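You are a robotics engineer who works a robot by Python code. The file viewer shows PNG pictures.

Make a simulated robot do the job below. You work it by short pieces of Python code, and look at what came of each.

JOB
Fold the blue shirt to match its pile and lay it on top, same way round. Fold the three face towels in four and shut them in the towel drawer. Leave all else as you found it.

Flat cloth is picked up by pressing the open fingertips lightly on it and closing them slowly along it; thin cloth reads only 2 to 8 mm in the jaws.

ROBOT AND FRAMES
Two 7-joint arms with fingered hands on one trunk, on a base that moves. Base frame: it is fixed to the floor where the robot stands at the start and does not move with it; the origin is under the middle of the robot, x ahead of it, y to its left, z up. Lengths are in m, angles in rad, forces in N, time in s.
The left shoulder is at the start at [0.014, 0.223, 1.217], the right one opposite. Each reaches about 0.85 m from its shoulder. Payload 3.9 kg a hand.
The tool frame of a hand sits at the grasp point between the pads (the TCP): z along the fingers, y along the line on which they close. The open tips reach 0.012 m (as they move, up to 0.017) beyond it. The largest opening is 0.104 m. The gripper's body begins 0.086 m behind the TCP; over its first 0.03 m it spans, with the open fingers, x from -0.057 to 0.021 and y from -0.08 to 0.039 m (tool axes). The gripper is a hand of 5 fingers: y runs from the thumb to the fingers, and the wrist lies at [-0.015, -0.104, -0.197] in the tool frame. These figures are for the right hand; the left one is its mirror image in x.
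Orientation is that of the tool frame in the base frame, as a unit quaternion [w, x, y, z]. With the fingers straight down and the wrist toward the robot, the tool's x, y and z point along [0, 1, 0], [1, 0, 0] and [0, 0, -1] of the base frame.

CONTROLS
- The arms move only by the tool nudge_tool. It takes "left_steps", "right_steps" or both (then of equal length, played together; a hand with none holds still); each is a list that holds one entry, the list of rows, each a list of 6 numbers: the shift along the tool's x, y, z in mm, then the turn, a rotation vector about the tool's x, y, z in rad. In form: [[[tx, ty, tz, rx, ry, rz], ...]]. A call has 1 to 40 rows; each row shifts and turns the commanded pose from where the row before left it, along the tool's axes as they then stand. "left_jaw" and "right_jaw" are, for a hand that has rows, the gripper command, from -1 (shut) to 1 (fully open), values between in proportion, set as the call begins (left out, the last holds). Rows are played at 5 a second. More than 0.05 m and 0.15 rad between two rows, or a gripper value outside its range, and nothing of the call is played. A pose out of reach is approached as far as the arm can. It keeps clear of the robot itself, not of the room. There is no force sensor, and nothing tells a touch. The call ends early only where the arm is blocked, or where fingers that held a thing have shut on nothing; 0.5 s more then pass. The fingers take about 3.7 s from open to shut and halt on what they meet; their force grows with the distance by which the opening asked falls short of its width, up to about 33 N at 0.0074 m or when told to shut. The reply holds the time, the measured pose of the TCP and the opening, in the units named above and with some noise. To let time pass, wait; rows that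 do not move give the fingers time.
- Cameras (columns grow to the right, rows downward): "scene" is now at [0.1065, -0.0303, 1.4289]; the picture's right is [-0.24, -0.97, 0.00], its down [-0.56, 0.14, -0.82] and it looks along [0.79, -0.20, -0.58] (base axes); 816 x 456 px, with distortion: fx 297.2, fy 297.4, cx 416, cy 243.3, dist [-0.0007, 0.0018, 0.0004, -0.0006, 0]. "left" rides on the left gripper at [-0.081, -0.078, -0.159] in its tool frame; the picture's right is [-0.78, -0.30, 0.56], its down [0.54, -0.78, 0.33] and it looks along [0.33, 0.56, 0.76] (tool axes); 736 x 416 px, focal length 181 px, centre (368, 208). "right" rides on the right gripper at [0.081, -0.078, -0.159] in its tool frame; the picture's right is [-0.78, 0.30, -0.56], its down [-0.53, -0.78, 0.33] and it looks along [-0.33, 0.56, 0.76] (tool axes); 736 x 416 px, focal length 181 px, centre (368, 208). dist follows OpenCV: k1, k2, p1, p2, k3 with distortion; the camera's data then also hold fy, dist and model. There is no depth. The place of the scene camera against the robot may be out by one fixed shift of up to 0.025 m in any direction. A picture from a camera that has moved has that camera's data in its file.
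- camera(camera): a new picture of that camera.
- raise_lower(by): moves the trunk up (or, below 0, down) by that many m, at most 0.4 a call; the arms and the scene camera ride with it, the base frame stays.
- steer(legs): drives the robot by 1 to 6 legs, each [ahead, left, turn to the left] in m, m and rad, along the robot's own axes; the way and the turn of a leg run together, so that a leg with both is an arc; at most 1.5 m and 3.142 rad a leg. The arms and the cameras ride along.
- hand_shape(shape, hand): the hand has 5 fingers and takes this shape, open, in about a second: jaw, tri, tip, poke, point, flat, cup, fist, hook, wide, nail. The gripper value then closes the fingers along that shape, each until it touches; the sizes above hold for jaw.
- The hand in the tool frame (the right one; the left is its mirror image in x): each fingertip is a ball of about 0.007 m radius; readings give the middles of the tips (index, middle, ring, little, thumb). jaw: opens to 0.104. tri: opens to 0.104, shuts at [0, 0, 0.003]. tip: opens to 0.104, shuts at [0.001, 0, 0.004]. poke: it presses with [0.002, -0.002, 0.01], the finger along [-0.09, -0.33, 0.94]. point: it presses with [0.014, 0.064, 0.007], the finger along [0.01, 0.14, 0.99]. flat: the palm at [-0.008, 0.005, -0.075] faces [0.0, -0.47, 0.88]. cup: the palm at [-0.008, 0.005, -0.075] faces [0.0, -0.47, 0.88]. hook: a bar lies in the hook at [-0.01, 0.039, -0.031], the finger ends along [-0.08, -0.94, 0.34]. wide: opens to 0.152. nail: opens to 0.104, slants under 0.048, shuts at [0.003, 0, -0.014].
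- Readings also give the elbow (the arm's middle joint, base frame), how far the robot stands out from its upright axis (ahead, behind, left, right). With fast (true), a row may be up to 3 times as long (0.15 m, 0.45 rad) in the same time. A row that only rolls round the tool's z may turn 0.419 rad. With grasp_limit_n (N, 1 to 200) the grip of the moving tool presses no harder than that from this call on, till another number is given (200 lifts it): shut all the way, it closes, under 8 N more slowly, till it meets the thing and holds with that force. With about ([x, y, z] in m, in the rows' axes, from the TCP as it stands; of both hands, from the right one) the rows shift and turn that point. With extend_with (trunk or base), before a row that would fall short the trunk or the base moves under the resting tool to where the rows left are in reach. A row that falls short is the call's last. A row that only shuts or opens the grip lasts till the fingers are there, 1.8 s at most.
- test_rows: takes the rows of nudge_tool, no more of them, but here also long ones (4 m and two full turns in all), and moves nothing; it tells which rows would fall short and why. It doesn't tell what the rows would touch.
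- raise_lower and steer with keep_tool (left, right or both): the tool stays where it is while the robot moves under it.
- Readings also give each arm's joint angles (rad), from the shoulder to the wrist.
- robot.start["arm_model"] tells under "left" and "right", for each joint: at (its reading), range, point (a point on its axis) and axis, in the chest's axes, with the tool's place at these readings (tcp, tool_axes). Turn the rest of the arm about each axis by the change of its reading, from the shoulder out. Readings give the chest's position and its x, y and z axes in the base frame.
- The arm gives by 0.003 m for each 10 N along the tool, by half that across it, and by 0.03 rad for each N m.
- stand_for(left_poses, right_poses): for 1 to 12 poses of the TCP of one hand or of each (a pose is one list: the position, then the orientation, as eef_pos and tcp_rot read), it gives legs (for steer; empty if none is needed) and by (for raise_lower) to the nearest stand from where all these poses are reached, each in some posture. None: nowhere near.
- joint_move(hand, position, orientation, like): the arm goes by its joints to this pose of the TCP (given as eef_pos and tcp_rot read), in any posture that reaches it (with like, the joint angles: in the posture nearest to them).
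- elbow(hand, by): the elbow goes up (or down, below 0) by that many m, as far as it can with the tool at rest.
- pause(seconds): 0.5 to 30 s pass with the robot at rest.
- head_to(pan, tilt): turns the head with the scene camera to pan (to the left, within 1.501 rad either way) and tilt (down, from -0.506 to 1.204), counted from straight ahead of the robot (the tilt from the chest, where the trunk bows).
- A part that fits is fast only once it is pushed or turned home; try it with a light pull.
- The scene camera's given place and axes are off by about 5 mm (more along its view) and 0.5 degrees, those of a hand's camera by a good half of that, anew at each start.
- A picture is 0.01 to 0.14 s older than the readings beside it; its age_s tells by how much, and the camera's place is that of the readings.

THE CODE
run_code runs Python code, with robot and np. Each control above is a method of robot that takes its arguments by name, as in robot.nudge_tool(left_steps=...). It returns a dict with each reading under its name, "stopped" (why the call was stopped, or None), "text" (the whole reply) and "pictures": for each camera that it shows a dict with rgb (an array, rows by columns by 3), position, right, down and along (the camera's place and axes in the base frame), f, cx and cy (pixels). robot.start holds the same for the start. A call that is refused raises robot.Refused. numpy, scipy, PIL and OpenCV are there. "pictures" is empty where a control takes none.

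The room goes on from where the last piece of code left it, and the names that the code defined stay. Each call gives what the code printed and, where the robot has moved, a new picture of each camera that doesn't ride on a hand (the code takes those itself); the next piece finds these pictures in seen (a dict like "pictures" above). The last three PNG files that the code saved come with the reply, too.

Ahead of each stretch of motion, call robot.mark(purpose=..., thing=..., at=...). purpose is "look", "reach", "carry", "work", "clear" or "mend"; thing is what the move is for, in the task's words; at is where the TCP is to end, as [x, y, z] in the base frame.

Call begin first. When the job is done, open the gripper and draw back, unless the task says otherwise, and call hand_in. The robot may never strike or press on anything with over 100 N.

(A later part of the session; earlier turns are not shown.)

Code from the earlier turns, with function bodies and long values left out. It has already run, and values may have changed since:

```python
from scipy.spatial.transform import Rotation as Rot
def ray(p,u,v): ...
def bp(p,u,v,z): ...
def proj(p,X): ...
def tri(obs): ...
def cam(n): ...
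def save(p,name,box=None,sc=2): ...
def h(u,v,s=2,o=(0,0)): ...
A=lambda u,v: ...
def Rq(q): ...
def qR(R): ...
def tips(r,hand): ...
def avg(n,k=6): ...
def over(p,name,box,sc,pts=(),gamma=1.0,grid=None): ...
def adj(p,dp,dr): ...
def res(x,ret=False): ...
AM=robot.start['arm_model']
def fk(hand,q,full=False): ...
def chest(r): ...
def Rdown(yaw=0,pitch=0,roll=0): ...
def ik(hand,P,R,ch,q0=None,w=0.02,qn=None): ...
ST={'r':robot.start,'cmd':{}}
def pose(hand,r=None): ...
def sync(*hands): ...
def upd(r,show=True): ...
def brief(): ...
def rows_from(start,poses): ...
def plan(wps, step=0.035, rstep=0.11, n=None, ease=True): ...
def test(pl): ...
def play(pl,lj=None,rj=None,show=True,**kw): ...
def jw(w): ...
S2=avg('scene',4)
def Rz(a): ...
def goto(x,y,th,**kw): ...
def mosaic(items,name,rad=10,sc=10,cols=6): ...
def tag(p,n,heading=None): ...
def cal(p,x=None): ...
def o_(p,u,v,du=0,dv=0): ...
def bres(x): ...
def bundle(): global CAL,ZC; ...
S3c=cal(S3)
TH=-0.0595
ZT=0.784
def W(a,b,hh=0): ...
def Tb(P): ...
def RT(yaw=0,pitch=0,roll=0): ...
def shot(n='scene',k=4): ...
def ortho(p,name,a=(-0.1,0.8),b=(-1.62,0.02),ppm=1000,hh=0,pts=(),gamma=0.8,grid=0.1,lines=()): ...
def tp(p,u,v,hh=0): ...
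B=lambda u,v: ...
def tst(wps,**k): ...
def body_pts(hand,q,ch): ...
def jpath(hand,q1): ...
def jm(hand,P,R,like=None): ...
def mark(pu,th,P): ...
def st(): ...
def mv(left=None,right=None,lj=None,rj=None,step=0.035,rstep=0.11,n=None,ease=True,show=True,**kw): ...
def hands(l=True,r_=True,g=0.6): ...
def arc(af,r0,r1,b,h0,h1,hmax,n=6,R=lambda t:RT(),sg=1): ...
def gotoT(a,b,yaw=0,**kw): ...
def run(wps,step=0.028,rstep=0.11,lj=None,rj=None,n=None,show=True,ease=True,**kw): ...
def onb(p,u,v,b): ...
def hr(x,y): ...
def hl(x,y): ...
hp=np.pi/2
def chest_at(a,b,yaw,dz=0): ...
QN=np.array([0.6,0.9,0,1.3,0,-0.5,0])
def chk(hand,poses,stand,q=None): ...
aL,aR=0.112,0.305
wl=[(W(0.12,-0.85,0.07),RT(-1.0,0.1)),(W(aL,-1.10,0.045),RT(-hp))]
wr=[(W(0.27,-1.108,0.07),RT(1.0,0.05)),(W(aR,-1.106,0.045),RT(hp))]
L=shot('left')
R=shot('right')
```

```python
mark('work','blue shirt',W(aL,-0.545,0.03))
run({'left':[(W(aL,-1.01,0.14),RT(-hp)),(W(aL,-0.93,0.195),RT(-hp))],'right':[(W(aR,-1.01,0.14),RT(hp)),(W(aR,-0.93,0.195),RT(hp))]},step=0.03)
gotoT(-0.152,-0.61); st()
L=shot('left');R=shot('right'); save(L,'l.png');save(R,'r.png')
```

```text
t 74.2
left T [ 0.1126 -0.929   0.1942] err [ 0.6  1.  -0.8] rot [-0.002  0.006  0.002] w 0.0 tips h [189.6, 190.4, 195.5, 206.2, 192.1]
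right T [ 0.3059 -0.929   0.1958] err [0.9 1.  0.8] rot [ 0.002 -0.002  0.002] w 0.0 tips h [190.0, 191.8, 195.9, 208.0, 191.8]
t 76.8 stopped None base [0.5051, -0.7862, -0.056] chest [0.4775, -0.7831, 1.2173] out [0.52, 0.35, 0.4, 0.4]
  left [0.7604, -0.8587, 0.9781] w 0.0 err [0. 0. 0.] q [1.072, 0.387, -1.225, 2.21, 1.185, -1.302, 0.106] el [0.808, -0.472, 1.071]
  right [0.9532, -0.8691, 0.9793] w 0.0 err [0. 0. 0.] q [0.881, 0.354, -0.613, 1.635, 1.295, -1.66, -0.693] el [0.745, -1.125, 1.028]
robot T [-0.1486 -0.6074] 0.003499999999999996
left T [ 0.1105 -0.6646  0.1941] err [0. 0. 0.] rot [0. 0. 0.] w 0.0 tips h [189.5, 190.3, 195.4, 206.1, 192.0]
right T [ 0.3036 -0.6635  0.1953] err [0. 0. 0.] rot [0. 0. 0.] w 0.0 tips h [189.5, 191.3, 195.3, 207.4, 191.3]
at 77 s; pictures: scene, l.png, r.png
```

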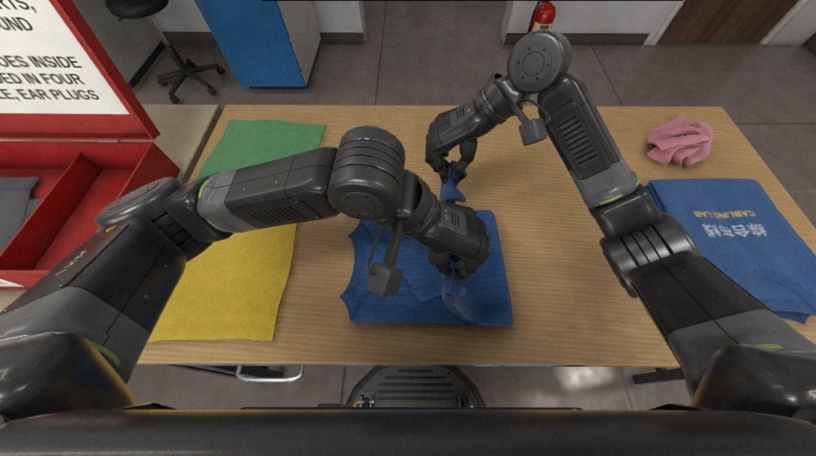

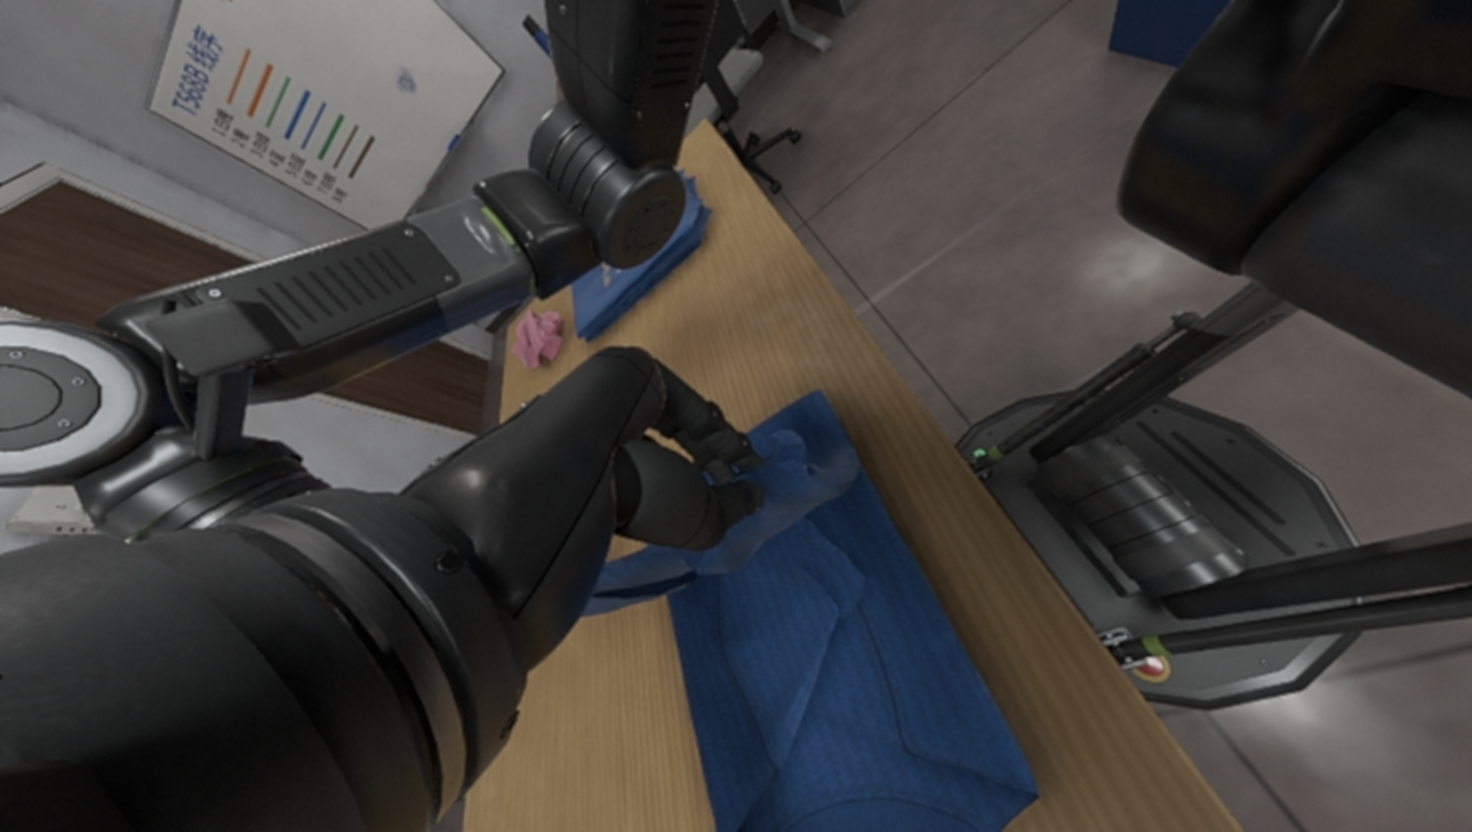

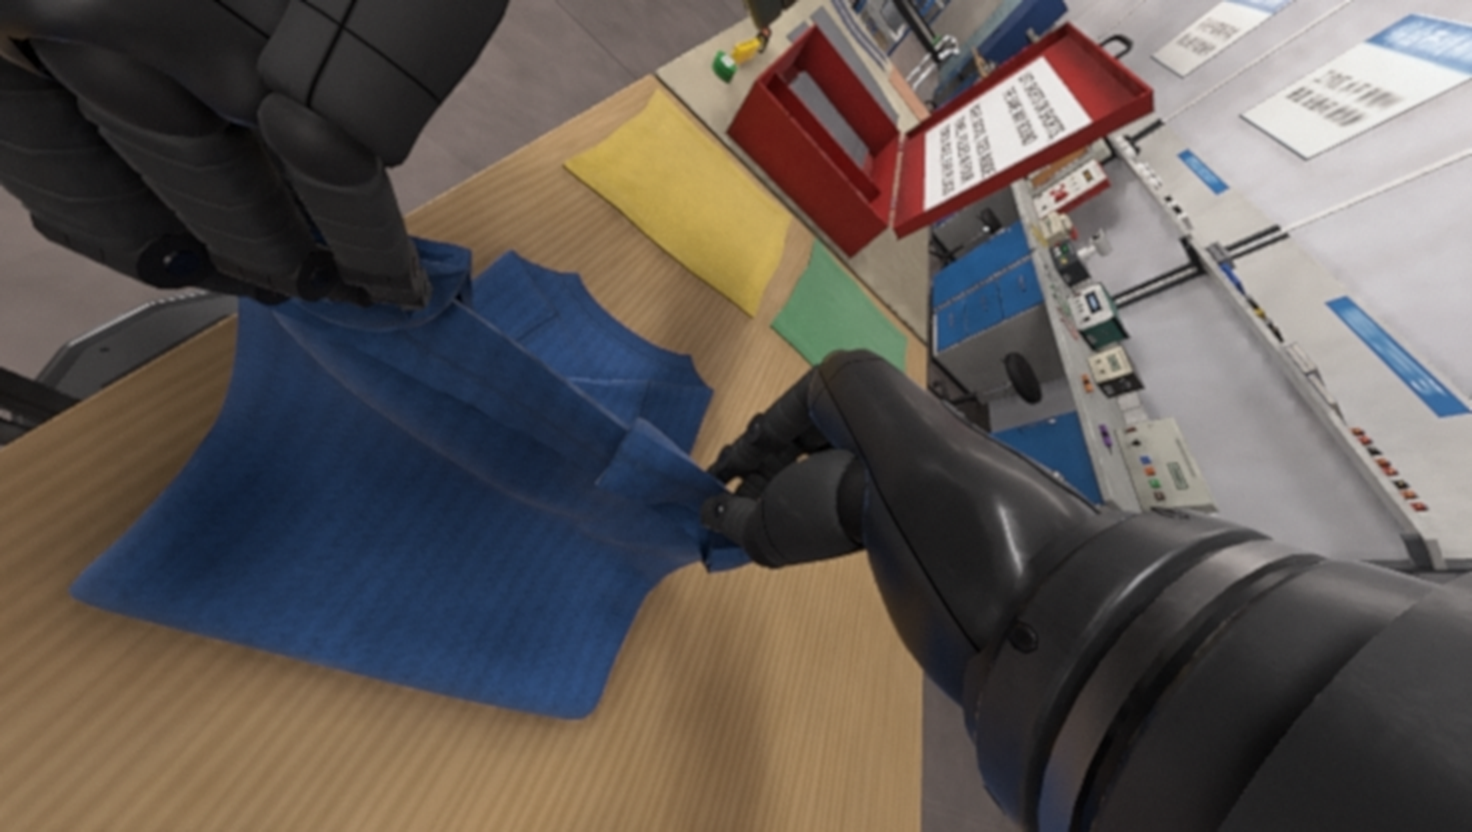

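```python
aL,aR=0.110,0.303
run({'left':[(W(aL,-0.585,0.125),RT(-hp,-0.15)),(W(aL,-0.543,0.034),RT(-hp,-0.33))],'right':[(W(aR,-0.585,0.125),RT(hp,0.15)),(W(aR,-0.543,0.034),RT(hp,0.33))]},step=0.025)
S=shot(); ortho(S,'a.png',a=(-0.05,0.5),b=(-0.95,-0.3),ppm=1400,hh=0.008,grid=0.05)
L=shot('left');R=shot('right'); save(L,'l.png');save(R,'r.png')
```

```text
t 80.5
left T [ 0.11   -0.5438  0.0341] err [ 0.  -0.8  0.1] rot [ 0.002 -0.004 -0.001] w 0.0 tips h [31.4, 33.0, 34.6, 46.7, 29.8]
right T [ 0.3033 -0.5436  0.0347] err [ 0.3 -0.6  0.7] rot [ 0.002 -0.002 -0.001] w 0.0 tips h [30.6, 29.8, 34.9, 45.6, 35.2]
at 81 s; pictures: scene, a.png, l.png, r.png
```

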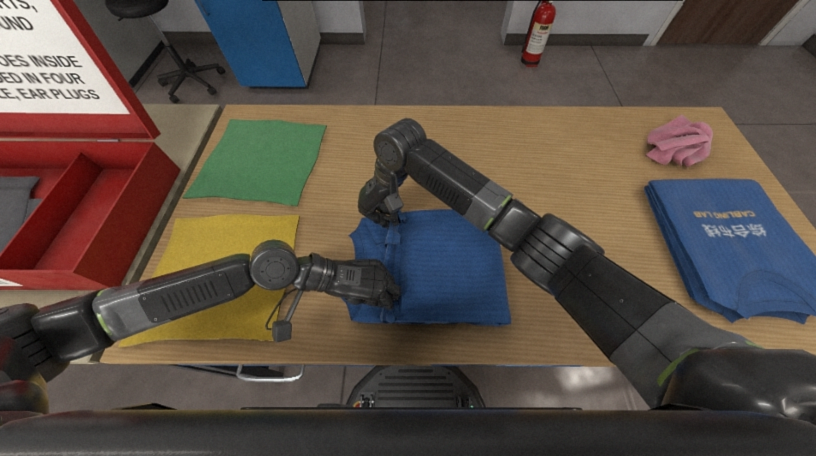

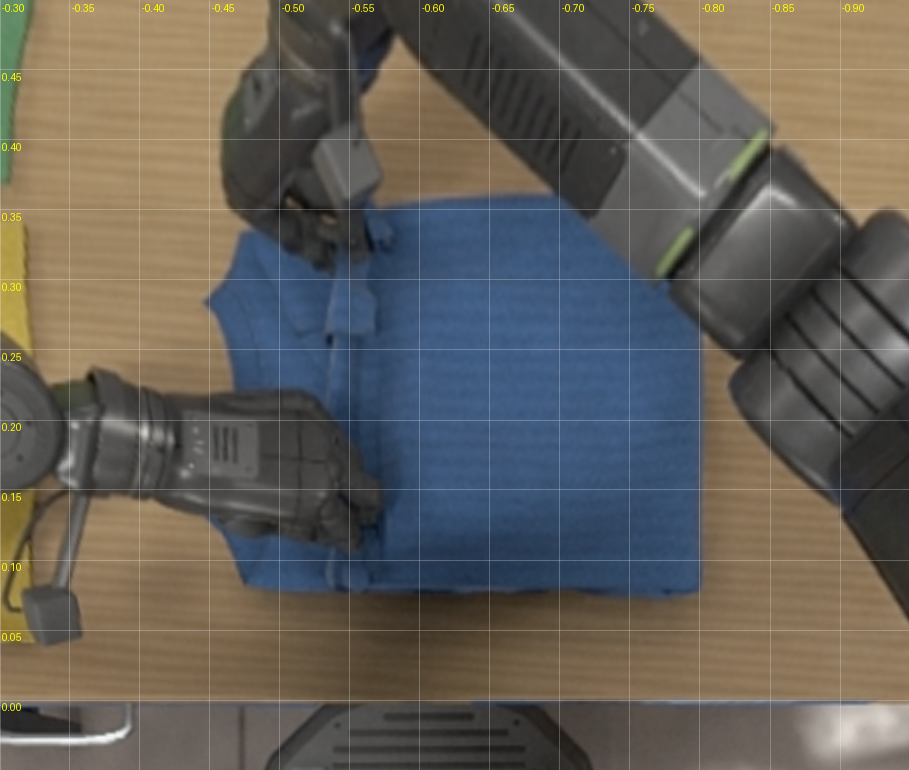

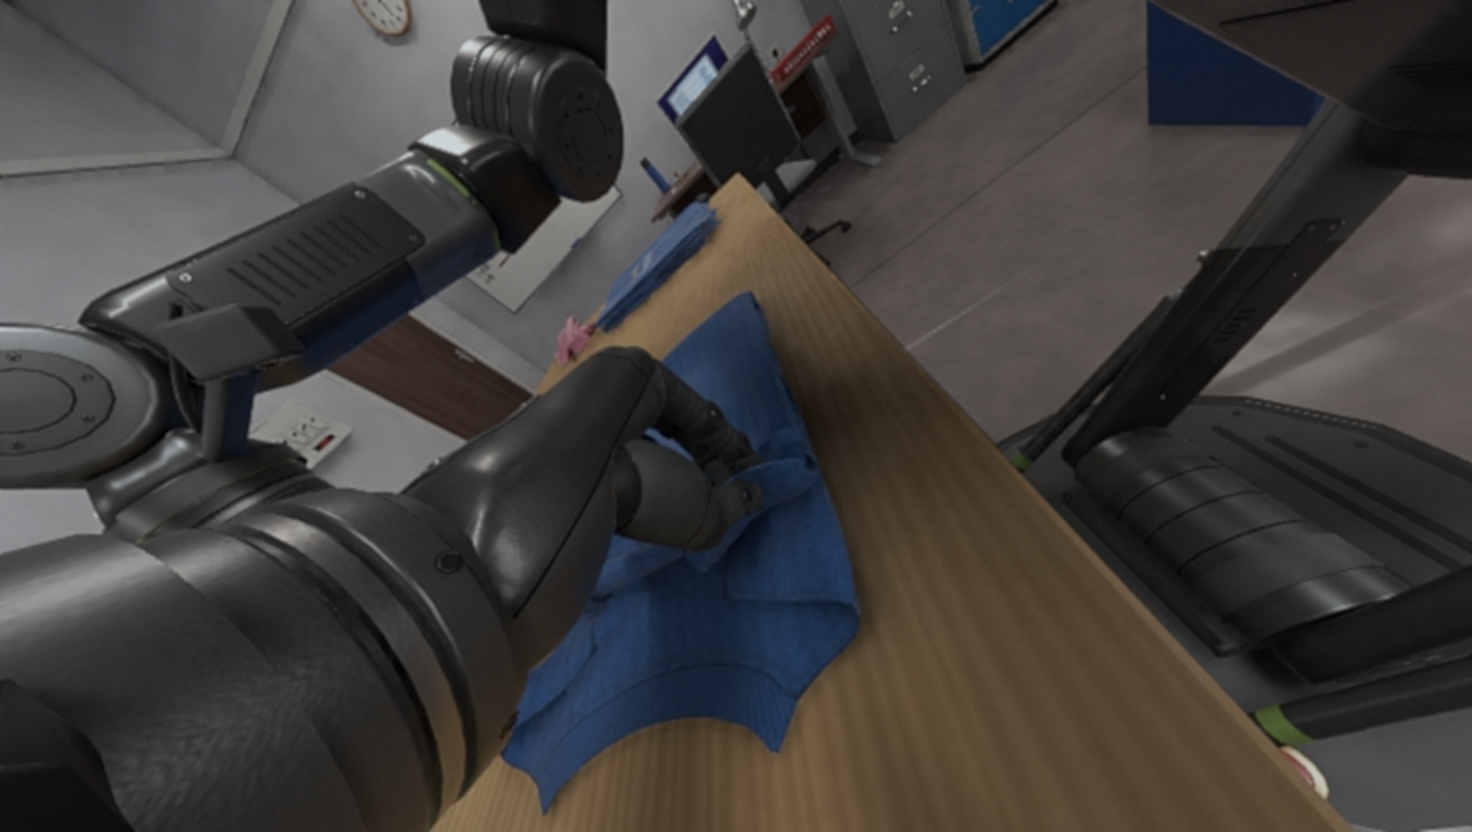

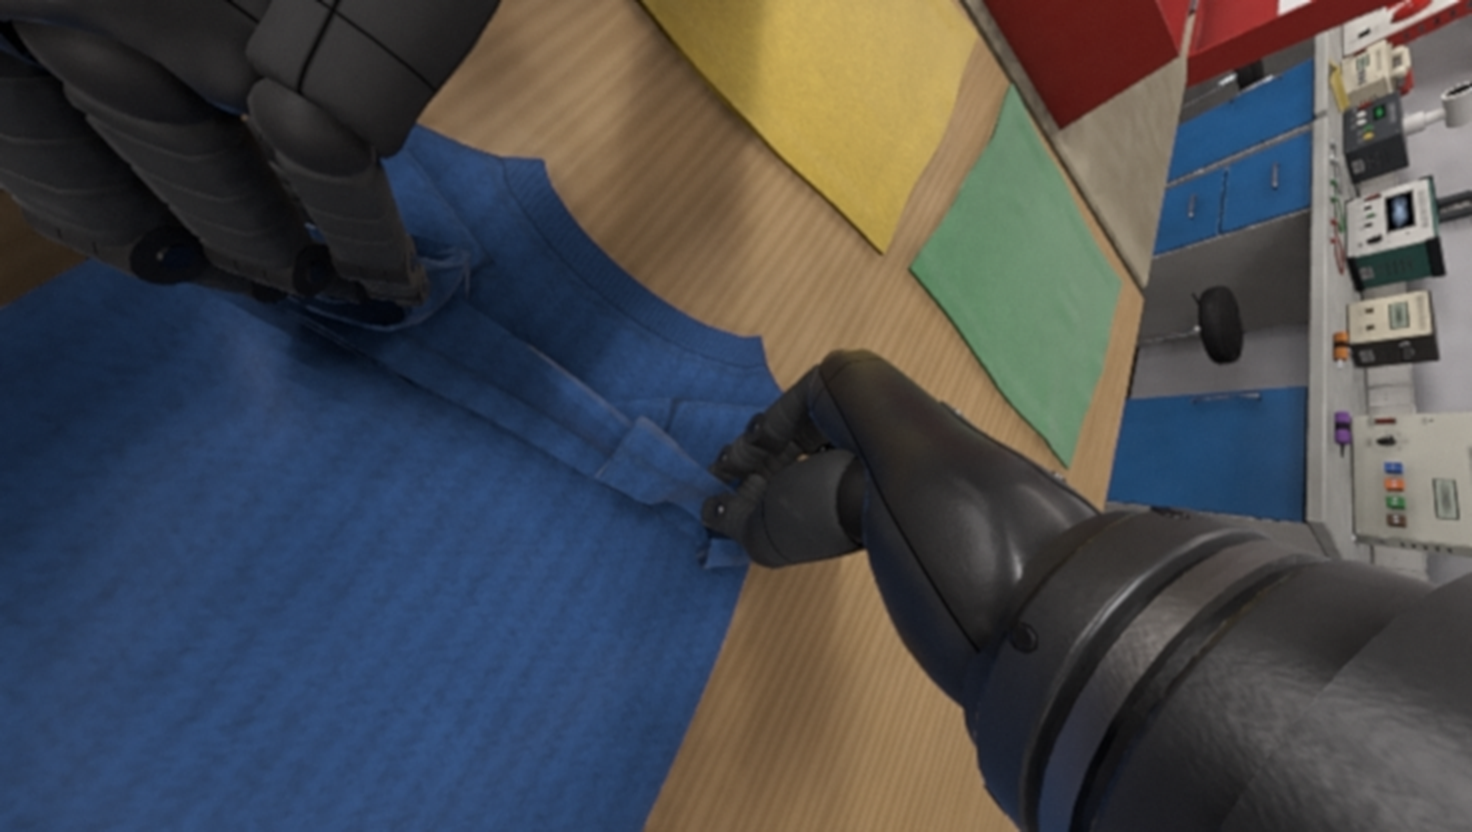

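```python
mark('clear','blue shirt',W(aL,-0.54,0.04))
mv([(W(aL,-0.541,0.039),RT(-hp,-0.33))],[(W(aR,-0.541,0.039),RT(hp,0.33))],n=7,ease=False,lj=0.046,rj=0.046)
S=shot(); ortho(S,'a.png',a=(-0.05,0.5),b=(-0.95,-0.3),ppm=1400,hh=0.015,grid=0.05)
L=shot('left');R=shot('right'); over(L,'l.png',(250,150,480,380),4,[],0.6); over(R,'r.png',(80,60,450,330),4,[],0.6)
```

```text
t 82.9
left T [ 0.1106 -0.5422  0.0395] err [ 0.6 -1.2  0.5] rot [ 0.002 -0.004 -0.001] w 0.0468 tips h [45.4, 44.8, 49.6, 61.7, 26.5]
right T [ 0.3028 -0.5419  0.0397] err [-0.2 -0.9  0.7] rot [ 0.002 -0.002 -0.001] w 0.0473 tips h [25.3, 27.4, 29.8, 40.5, 46.9]
at 85 s; pictures: scene, a.png, l.png, r.png
```

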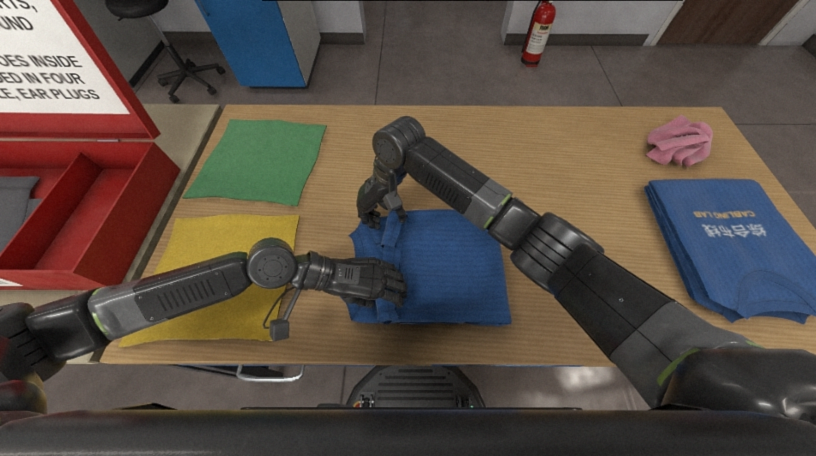

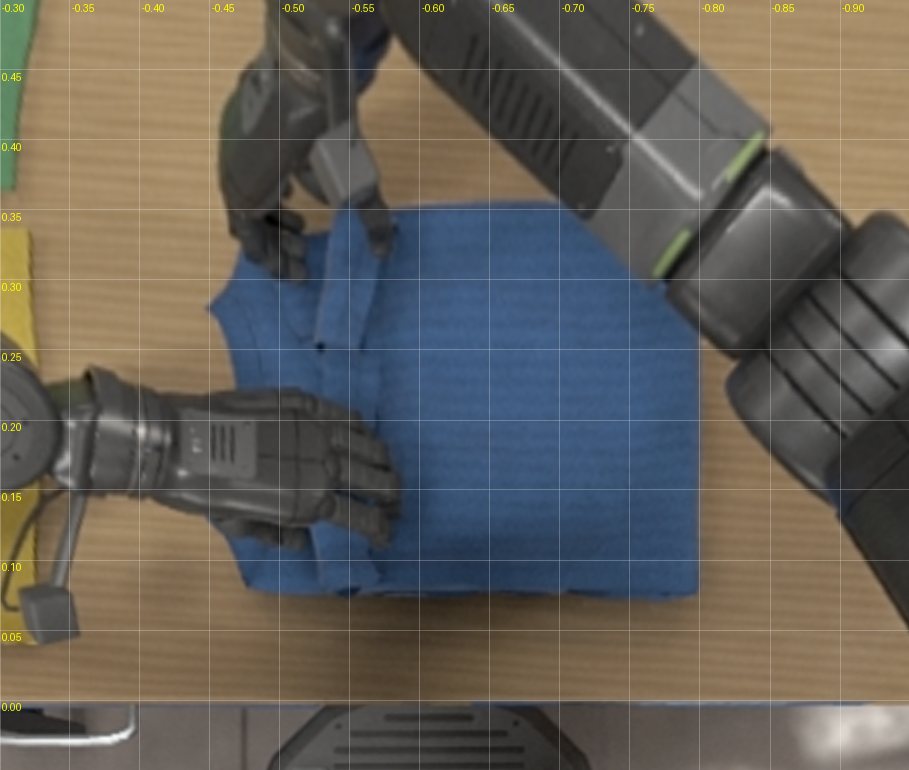

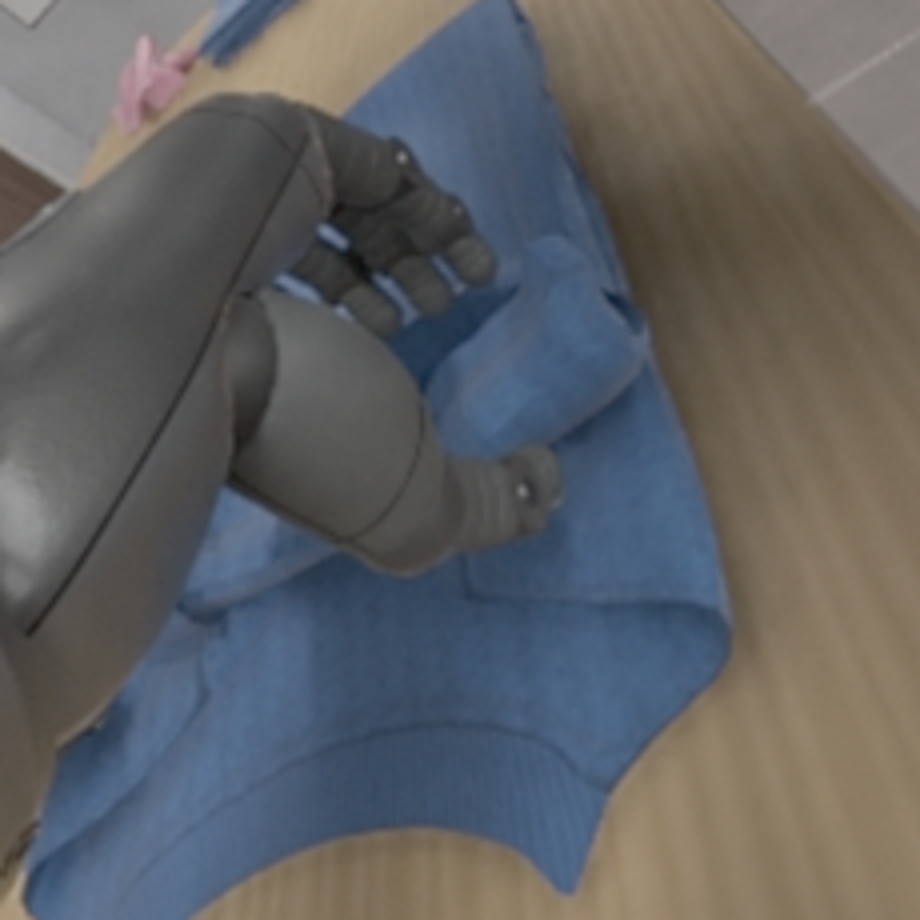

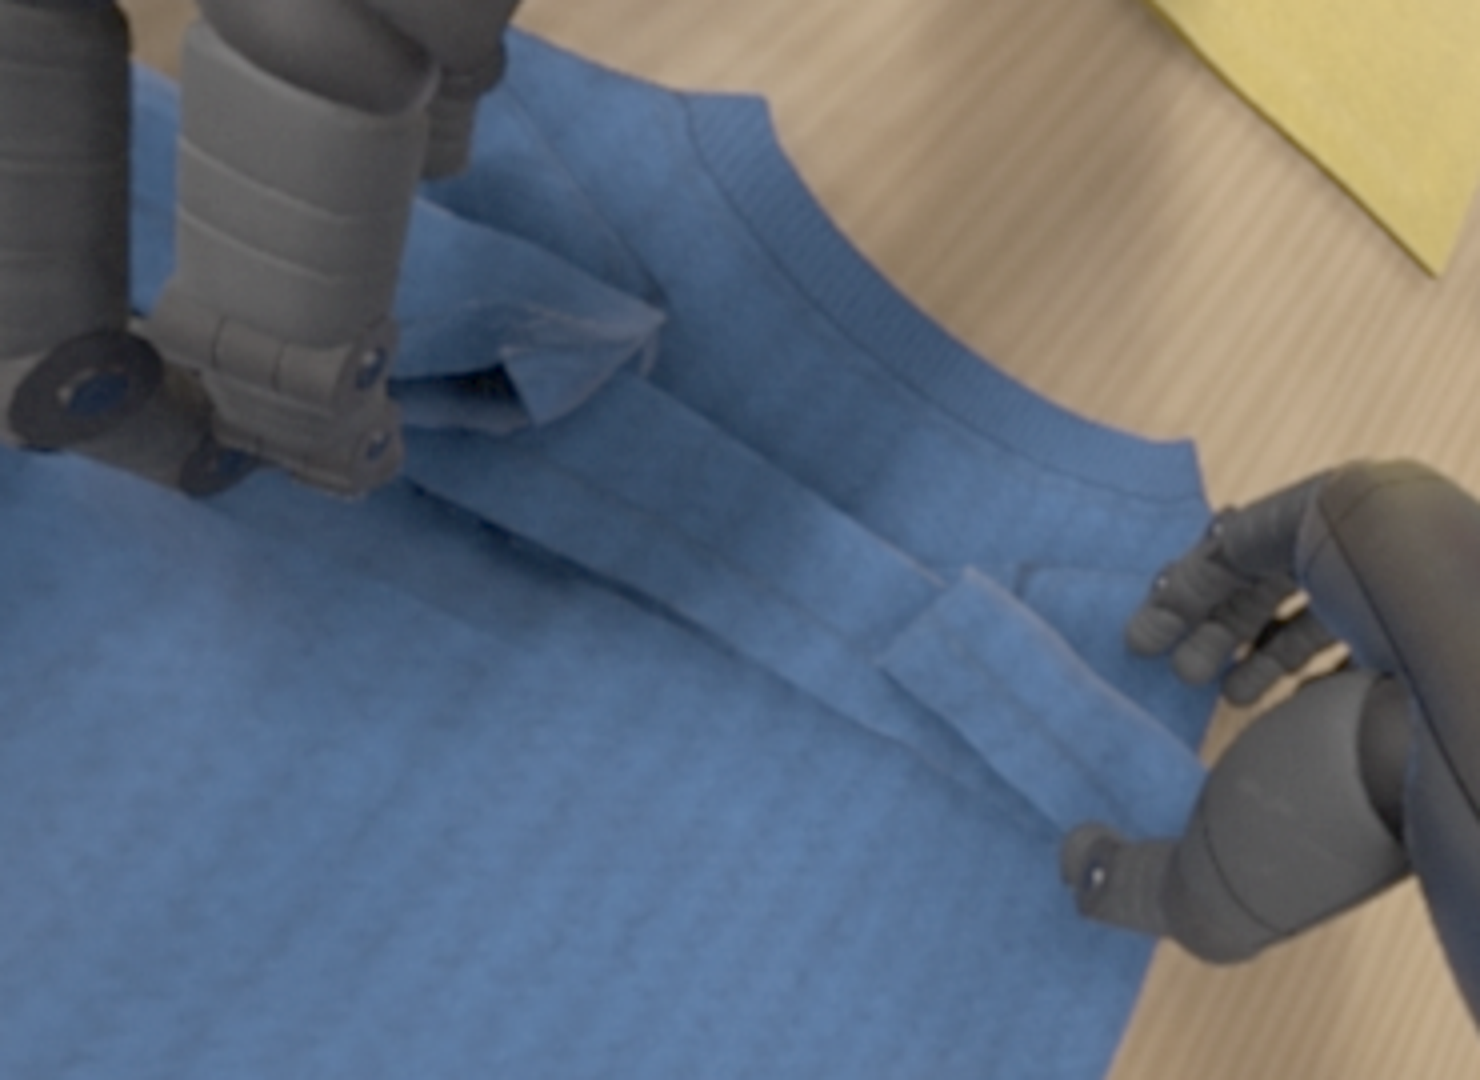

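```python
wl=[(W(aL,-0.548,0.032),RT(-hp,0.25)),(W(aL,-0.50,0.032),RT(-hp,0.28)),(W(aL,-0.455,0.031),RT(-hp,0.28)),(W(aL+0.01,-0.44,0.08),RT(-hp+0.2,0.2))]
wr=[(W(aR,-0.548,0.030),RT(hp,-0.25)),(W(aR,-0.50,0.031),RT(hp,-0.28)),(W(aR,-0.455,0.030),RT(hp,-0.28)),(W(aR,-0.45,0.08),RT(hp,-0.25))]
mark('work','blue shirt',wl[-1][0]); run({'left':wl,'right':wr},step=0.018)
S=shot(); ortho(S,'a.png',a=(-0.05,0.5),b=(-0.95,-0.3),ppm=1400,hh=0.012,grid=0.05)
L=shot('left');R=shot('right'); save(L,'l.png');save(R,'r.png')
```

```text
t 88.9
left T [ 0.1204 -0.4409  0.0811] err [ 0.4 -0.9  1.1] rot [-0.005 -0.002  0.   ] w 0.0465 tips h [71.8, 70.7, 75.0, 87.2, 84.1]
right T [ 0.3033 -0.4512  0.081 ] err [ 0.3 -1.2  1. ] rot [ 0.001 -0.004 -0.004] w 0.0465 tips h [83.4, 85.8, 88.6, 100.9, 70.7]
at 89 s; pictures: scene, a.png, l.png, r.png
```

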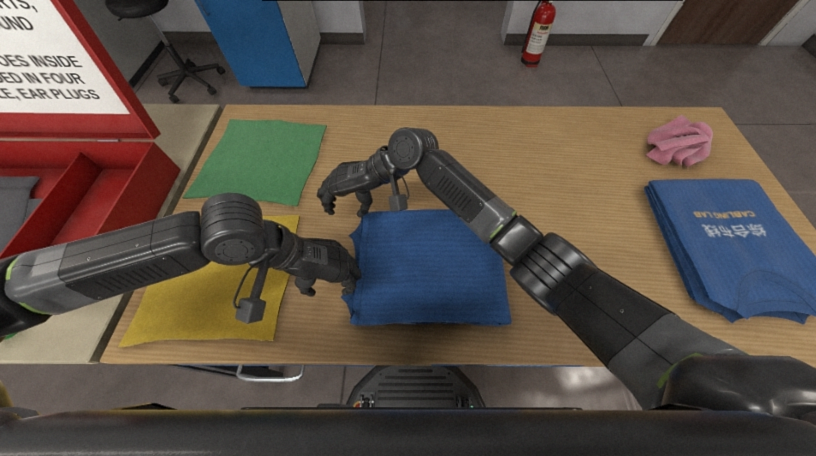

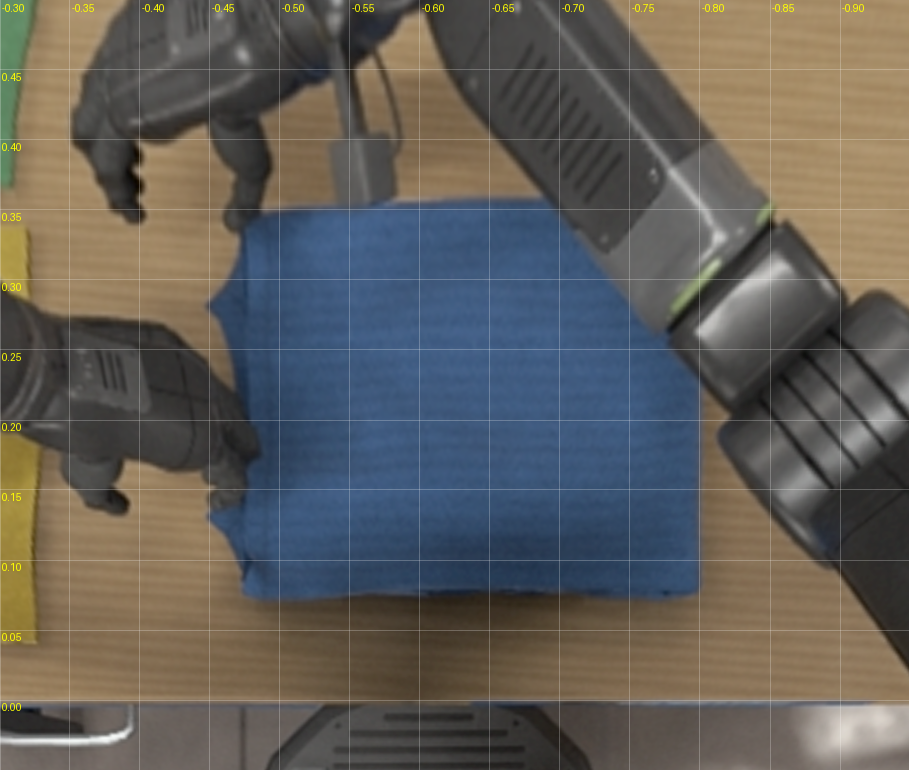

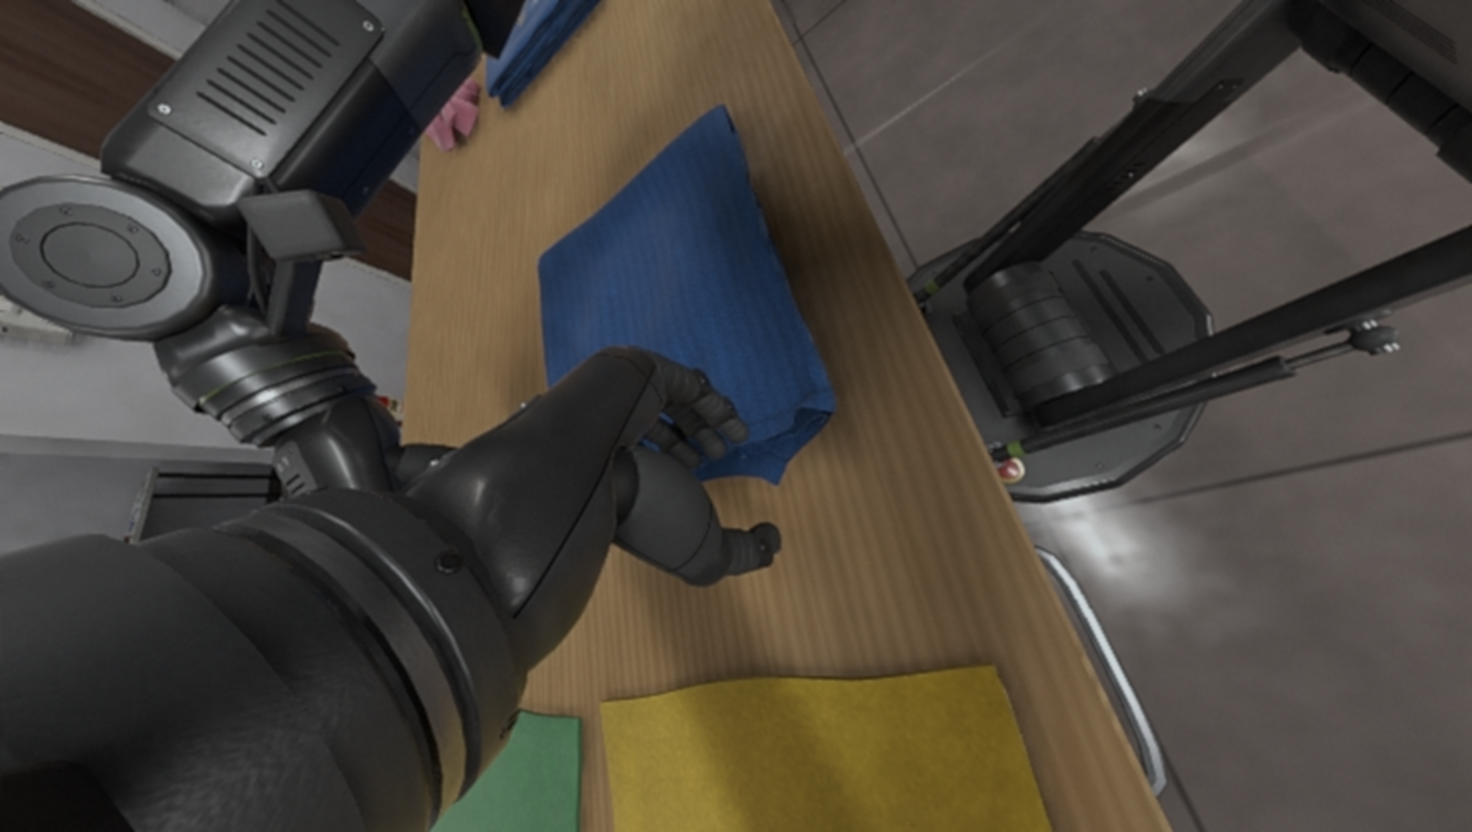

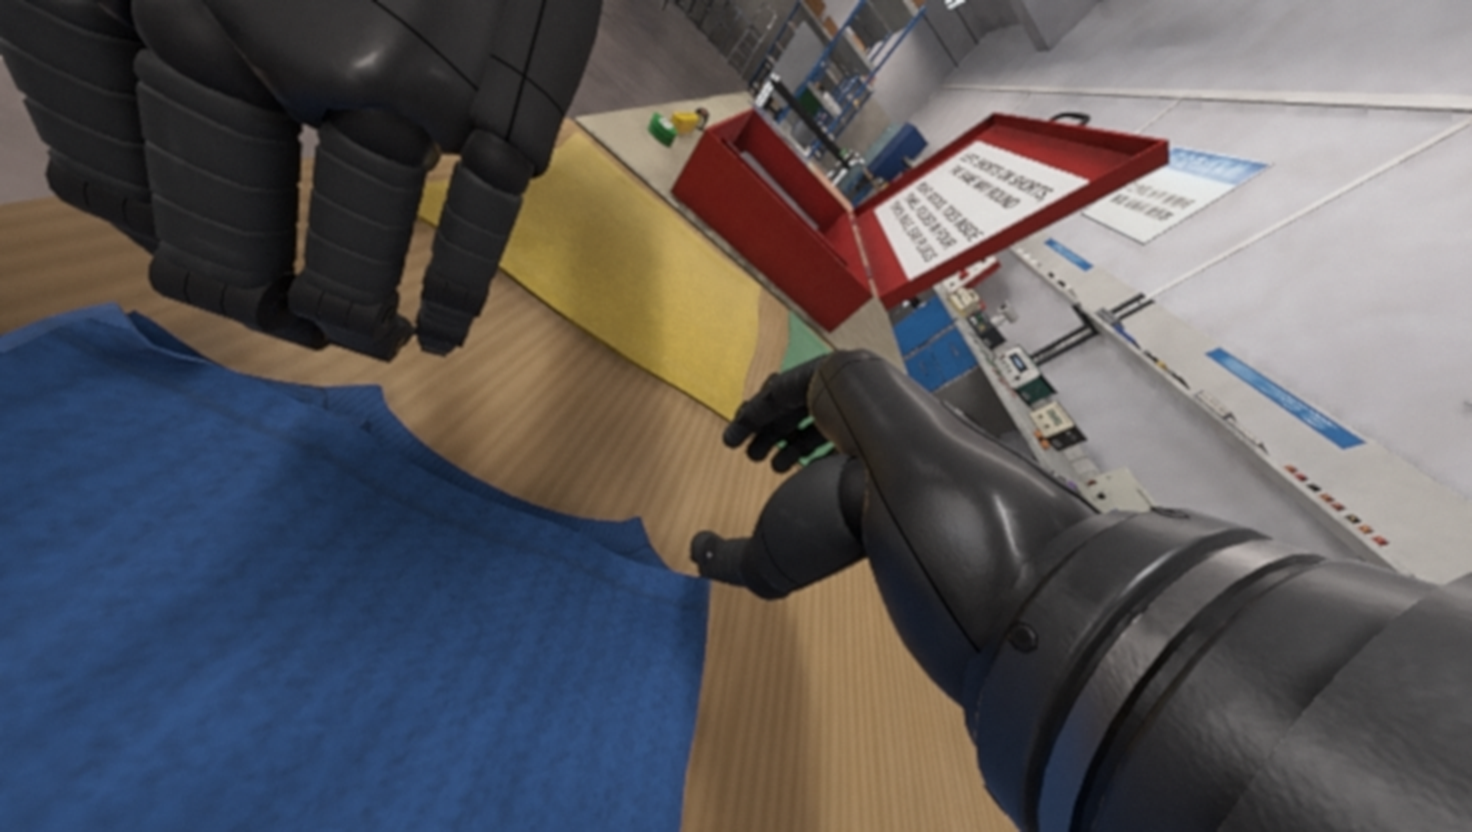

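```python
def margin(hand,poses,stand,q0=None):
    ch=chest_at(*stand); q=np.array([0.4,0.4,-0.4,1.6,0.2,-1.3,0.5]) if q0 is None else q0; rg=np.array(AM[hand]['range']); m=9;qs=[]
    for P_,R_ in poses:
        q,e1,e2=ik(hand,P_,R_,ch,q0=q,qn=QN,w=0.01)
        mm=min(np.min(q-rg[:,0]-[0,0,0,0.4,0,0,0]),np.min(rg[:,1]-q))-e1*20-e2*2; m=min(m,mm);qs.append(q)
    return m,qs
gl=[(W(0.108,-0.51,0.012),RT(hp,0,-0.12))];gr=[(W(0.308,-0.51,0.012),RT(hp,0,0.12))]
print(gl[0][1][:,2],gr[0][1][:,2])
res_=[]
for a_ in(-0.18,-0.22):
  for b_ in(-0.7,-0.8,-0.9):
    for y_ in(0.3,0.5,0.7,0.9):
        ml,ql=margin('left',gl,(a_,b_,y_));mr,qr=margin('right',gr,(a_,b_,y_)); res_.append((min(ml,mr),a_,b_,y_,ml,mr,np.round(ql[0],2),np.round(qr[0],2)))
for x in sorted(res_,key=lambda x:-x[0])[:10]: print(x)
print('leg foot',[tp(S3c,*h(u,v),-ZT) for u,v in((1122,648),(1128,661))],'left leg',[tp(S3c,*h(u,v),-ZT) for u,v in((478,637),(476,648))])
print('base outline',[np.round(bp(cal(S2),*h(u,v),0.25)[:2],3) for u,v in((832,708),(860,709),(915,730),(950,768),(970,812))])
print('chair',[tp(S3c,*h(u,v),-ZT+0.03) for u,v in((1535,607),(1545,737))])
```

```text
[ 0.1195 -0.0071 -0.9928] [-0.1195  0.0071 -0.9928]
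(np.float64(0.10388935590660864), -0.18, -0.8, 0.5, np.float64(0.10388935590660864), np.float64(0.27189643617523407), array([ 0.  , -0.3 , -0.35,  1.84, -0.9 , -1.62,  1.25]), array([ 0.82, -0.13, -0.28,  0.78,  0.67, -1.21, -0.84]))
(np.float64(0.06750686530968447), -0.18, -0.7, 0.3, np.float64(0.06750686530968447), np.float64(0.29961143694558784), array([-0.12, -0.33, -0.47,  1.89, -1.04, -1.75,  1.47]), array([ 0.74, -0.1 , -0.39,  0.93,  0.76, -1.33, -0.91]))
(np.float64(0.06560042602440787), -0.18, -0.9, 0.9, np.float64(0.06560042602440787), np.float64(0.47300212202280384), array([ 0.28, -0.34, -0.41,  1.47, -0.72, -1.45,  1.1 ]), array([ 0.76,  0.13, -0.22,  0.91,  0.71, -1.15, -0.62]))
(np.float64(0.06261084684289095), -0.18, -0.8, 0.7, np.float64(0.06261084684289095), np.float64(0.5519548324627274), array([ 0.06, -0.34, -0.48,  1.7 , -0.88, -1.58,  1.24]), array([ 0.67,  0.15, -0.35,  1.1 ,  0.81, -1.23, -0.64]))
(np.float64(0.043237469256253776), -0.22, -0.7, 0.3, np.float64(0.043237469256253776), np.float64(0.17603936227213962), array([ 0.  , -0.36, -0.44,  1.76, -1.01, -1.76,  1.49]), array([ 0.9 , -0.18, -0.17,  0.61,  0.65, -1.29, -1.1 ]))
(np.float64(0.040646153179643076), -0.18, -0.7, 0.5, np.float64(0.040646153179643076), np.float64(0.5711208759235084), array([-0.07, -0.36, -0.6 ,  1.77, -1.02, -1.72,  1.44]), array([ 0.63,  0.17, -0.43,  1.21,  0.89, -1.31, -0.73]))
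(np.float64(0.029750336548044782), -0.22, -0.9, 0.9, np.float64(0.029750336548044782), np.float64(0.2332429496958673), array([ 0.4 , -0.37, -0.43,  1.29, -0.71, -1.43,  1.19]), array([ 0.88,  0.1 , -0.08,  0.67,  0.66, -1.13, -0.8 ]))
(np.float64(0.02973837557391131), -0.22, -0.8, 0.7, np.float64(0.02973837557391131), np.float64(0.4600897300371242), array([ 0.18, -0.37, -0.49,  1.54, -0.86, -1.58,  1.3 ]), array([ 0.77,  0.11, -0.23,  0.9 ,  0.77, -1.24, -0.8 ]))
(np.float64(0.029727918979747612), -0.18, -0.8, 0.9, np.float64(0.029727918979747612), np.float64(0.8140984373461424), array([ 0.13, -0.37, -0.63,  1.56, -0.82, -1.56,  1.24]), array([ 0.51,  0.42, -0.33,  1.34,  0.92, -1.19, -0.48]))
(np.float64(0.02971456975266344), -0.22, -0.7, 0.5, np.float64(0.02971456975266344), np.float64(0.5074644589946903), array([ 0.07, -0.37, -0.59,  1.62, -0.95, -1.75,  1.5 ]), array([ 0.72,  0.11, -0.3 ,  1.  ,  0.85, -1.33, -0.88]))
leg foot [array([ 0.0531, -1.5427, -0.784 ]), array([ 0.0233, -1.5499, -0.784 ])] left leg [array([ 0.0546, -0.0268, -0.784 ]), array([ 0.0288, -0.0301, -0.784 ])]
base outline [array([ 0.253, -0.001]), array([ 0.252, -0.053]), array([ 0.216, -0.151]), array([ 0.154, -0.209]), array([ 0.087, -0.236])]
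chair [array([ 0.1598, -2.5275, -0.754 ]), array([-0.1276, -2.388 , -0.754 ])]
at 89 s; pictures: none, as the robot has not moved
```

```python
d2r=np.pi/180
yL,yR=55*d2r,120*d2r
gl=[(W(0.105,-0.768,0.018),RT(yL)),(W(0.105,-0.66,0.2),RT(yL))];gr=[(W(0.322,-0.768,0.018),RT(yR)),(W(0.322,-0.66,0.2),RT(yR))]
res_=[]
for a_ in(-0.19,):
  for b_ in(-0.8,-0.9,-1.0,-1.1):
    for y_ in(0,0.3,0.5,0.7):
        ml,ql=margin('left',gl,(a_,b_,y_));mr,qr=margin('right',gr,(a_,b_,y_),np.array([0.4,0.4,-0.4,1.6,1.0,-1.3,-1])); res_.append((round(min(ml,mr),2),a_,b_,y_,round(ml,2),round(mr,2),np.round(ql,2),np.round(qr,2)))
for x in sorted(res_,key=lambda x:-x[0])[:6]: print(x[:6]);print(x[6]);print(x[7])
for stand in[(-0.23,-1.27,0),(-0.2,-1.25,0)]:
    print(stand)
    chk('left',[(W(0.1,-1.235,0.38),RT(yL-hp,-0.3)),(W(0.25,-1.235,0.2),RT(yL-hp,0)),(W(0.41,-1.235,0.055),RT(yL-hp,0.2))],stand,np.array([0.8,1.0,-0.4,2,1,-1.3,0.]))
    chk('right',[(W(0.1,-1.45,0.38),RT(yR-hp,-0.3)),(W(0.25,-1.45,0.2),RT(yR-hp,0)),(W(0.41,-1.45,0.055),RT(yR-hp,0.2))],stand,np.array([0.8,1.0,-0.4,2,1,-1.3,0.]))
```

```text
(np.float64(0.03), -0.19, -1.0, 0.7, np.float64(0.03), np.float64(0.35))
[[ 0.02 -0.25 -0.63  1.82 -0.68 -1.5   0.75]
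 [ 0.47 -0.26 -0.4   2.02 -0.49 -1.98  0.39]]
[[ 0.72  0.22 -0.28  1.02  0.97 -1.48 -1.27]
 [ 1.15 -0.   -0.2   0.8   0.8  -1.66 -1.11]]
(np.float64(-0.17), -0.19, -0.9, 0.3, np.float64(-0.17), np.float64(0.09))
[[-0.15 -0.26 -0.64  1.94 -0.91 -1.64  1.02]
 [ 0.18 -0.37 -0.39  2.35 -0.96 -1.98  0.36]]
[[ 0.86 -0.07 -0.27  0.74  0.8  -1.57 -1.55]
 [ 1.26 -0.31 -0.12  0.53  0.66 -1.68 -1.35]]
(np.float64(-0.18), -0.19, -0.9, 0.5, np.float64(-0.18), np.float64(0.25))
[[-0.1  -0.3  -0.75  1.84 -0.88 -1.6   0.97]
 [ 0.24 -0.37 -0.53  2.22 -0.84 -1.98  0.42]]
[[ 0.7   0.21 -0.34  1.08  1.02 -1.57 -1.36]
 [ 1.07 -0.   -0.31  0.98  0.93 -1.76 -1.11]]
(np.float64(-0.18), -0.19, -0.9, 0.7, np.float64(-0.18), np.float64(0.25))
[[-0.08 -0.34 -0.85  1.74 -0.85 -1.54  0.92]
 [ 0.31 -0.37 -0.66  2.08 -0.7  -1.98  0.5 ]]
[[ 0.52  0.48 -0.3   1.33  1.17 -1.5  -1.23]
 [ 0.94  0.29 -0.33  1.27  1.1  -1.76 -0.93]]
(np.float64(-0.43), -0.19, -1.0, 0.5, np.float64(0.03), np.float64(-0.43))
[[-0.04 -0.2  -0.52  1.94 -0.7  -1.54  0.79]
 [ 0.39 -0.29 -0.2   2.18 -0.65 -1.98  0.25]]
[[ 0.91 -0.07 -0.18  0.65  0.74 -1.46 -1.47]
 [ 1.46 -0.28  0.2   0.13  0.4  -1.42 -1.39]]
(np.float64(-0.49), -0.19, -0.8, 0, np.float64(-0.49), np.float64(-0.14))
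[[-0.16 -0.33 -0.68  1.88 -1.05 -1.8   1.29]
 [-0.02 -0.37 -0.6   2.45 -1.25 -1.98  0.61]]
[[ 1.05 -0.27 -0.05  0.34  0.53 -1.57 -1.88]
 [ 1.39 -0.37 -0.64  0.3   1.21 -1.62 -1.51]]
(-0.23, -1.27, 0)
  left [ 0.1   -1.235  0.38 ] q [ 1.16  0.33 -0.62  2.48  0.93 -1.98  0.86] err 0.002 0.01 elbow(chest) [ 0.33  0.32 -0.11]
  left [ 0.25  -1.235  0.2  ] q [ 0.75  0.2  -0.58  1.86  0.56 -1.68  0.2 ] err 0.0 0.0 elbow(chest) [ 0.27  0.28 -0.22]
  left [ 0.41  -1.235  0.055] q [ 1.09 -0.2  -0.17  0.46  0.22 -1.13 -0.4 ] err 0.0 0.0 elbow(chest) [ 0.33  0.16 -0.13]
  right [ 0.1  -1.45  0.38] q [ 0.94  1.   -0.23  2.48  1.39 -1.6   0.63] err 0.01 0.056 elbow(chest) [ 0.2  -0.49 -0.09]
  right [ 0.25 -1.45  0.2 ] q [ 0.68  0.6  -0.43  1.95  0.84 -1.57  0.16] err 0.0 0.0 elbow(chest) [ 0.23 -0.4  -0.2 ]
  right [ 0.41  -1.45   0.055] q [ 0.96  0.08 -0.21  0.74  0.41 -1.27 -0.47] err 0.0 0.0 elbow(chest) [ 0.32 -0.24 -0.17]
(-0.2, -1.25, 0)
  left [ 0.1   -1.235  0.38 ] q [ 1.32  0.3  -0.76  2.48  1.01 -1.98  1.07] err 0.009 0.047 elbow(chest) [ 0.35  0.31 -0.07]
  left [ 0.25  -1.235  0.2  ] q [ 0.72  0.16 -0.62  1.95  0.51 -1.74  0.26] err 0.0 0.0 elbow(chest) [ 0.27  0.27 -0.23]
  left [ 0.41  -1.235  0.055] q [ 0.94 -0.17 -0.32  0.76  0.27 -1.26 -0.28] err 0.0 0.0 elbow(chest) [ 0.31  0.16 -0.18]
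  right [ 0.1  -1.45  0.38] q [ 0.83  1.16 -0.07  2.48  1.57 -1.51  0.57] err 0.018 0.102 elbow(chest) [ 0.15 -0.52 -0.07]
  right [ 0.25 -1.45  0.2 ] q [ 0.61  0.72 -0.41  2.06  0.92 -1.53  0.2 ] err 0.0 0.0 elbow(chest) [ 0.2  -0.43 -0.19]
  right [ 0.41  -1.45   0.055] q [ 0.84  0.19 -0.28  0.99  0.51 -1.35 -0.4 ] err 0.0 0.0 elbow(chest) [ 0.29 -0.28 -0.2 ]
at 89 s; pictures: none, as the robot has not moved
```

```python
def base_now():
    x,y,t=ST['r']['robot x, y, heading']; return np.array([x,y,0]),Rz(t)
def to_now(stand,P,R):
    Pb=W(stand[0],stand[1]);Pb[2]=0;Rb=Rz(TH+stand[2]); P0,R0_=base_now()
    return P0+R0_@Rb.T@(np.array(P)-Pb),R0_@Rb.T@R
def emu(segs,step=0.049,rstep=0.149,v=False):
    w={}
    for stand,wps in segs:
        for hd,l in wps.items(): w.setdefault(hd,[]).extend(to_now(stand,P,R) for P,R in l)
    pl=plan(w,step,rstep,ease=False)
    if len(next(iter(pl.values())))>40: pl=plan(w,step,rstep,n=40,ease=False)
    r=robot.test_rows(**{hd+'_steps':[rows_from(ST['cmd'][hd],p_)] for hd,p_ in pl.items()})
    t=' | '.join(l.split('; with extend')[0] for l in r['text'].split('\n') if 'fingertips at' not in l)
    return len(next(iter(pl.values()))),t
def pair(c,yaw,hh,half=0.1085,dl=-35*d2r,dr=30*d2r,pitch=0):
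    # both hands on a line through c, facing yaw
    n=np.array([-np.sin(yaw),np.cos(yaw)]); Rp=Rot.from_rotvec(Rz(TH+yaw)@np.array([0,pitch,0])).as_matrix()
    return (W(*(np.array(c)+half*n),hh),Rp@RT(yaw+dl)),(W(*(np.array(c)-half*n),hh),Rp@RT(yaw+dr))
def both(l): return {'left':[x[0] for x in l],'right':[x[1] for x in l]}
seq=[pair((0.2135,-0.768),hp,0.07),pair((0.2135,-0.768),hp,0.018),pair((0.2135,-0.70),hp,0.18,pitch=-0.3),pair((0.2135,-0.66),1.2,0.37,pitch=-0.5)]
for stand in[(-0.2,-1.0,0.7),(-0.2,-0.95,0.7),(-0.2,-0.9,0.5),(-0.2,-1.0,0.9),(-0.2,-1.05,0.9)]:
    print(stand,emu([(stand,both(seq))]))
```

```text
(-0.2, -1.0, 0.7) (20, 'every row is in reach')
(-0.2, -0.95, 0.7) (20, 'every row is in reach')
(-0.2, -0.9, 0.5) (22, 'every row is in reach')
(-0.2, -1.0, 0.9) (19, 'every row is in reach')
(-0.2, -1.05, 0.9) (19, 'every row is in reach')
at 89 s; pictures: scene
```

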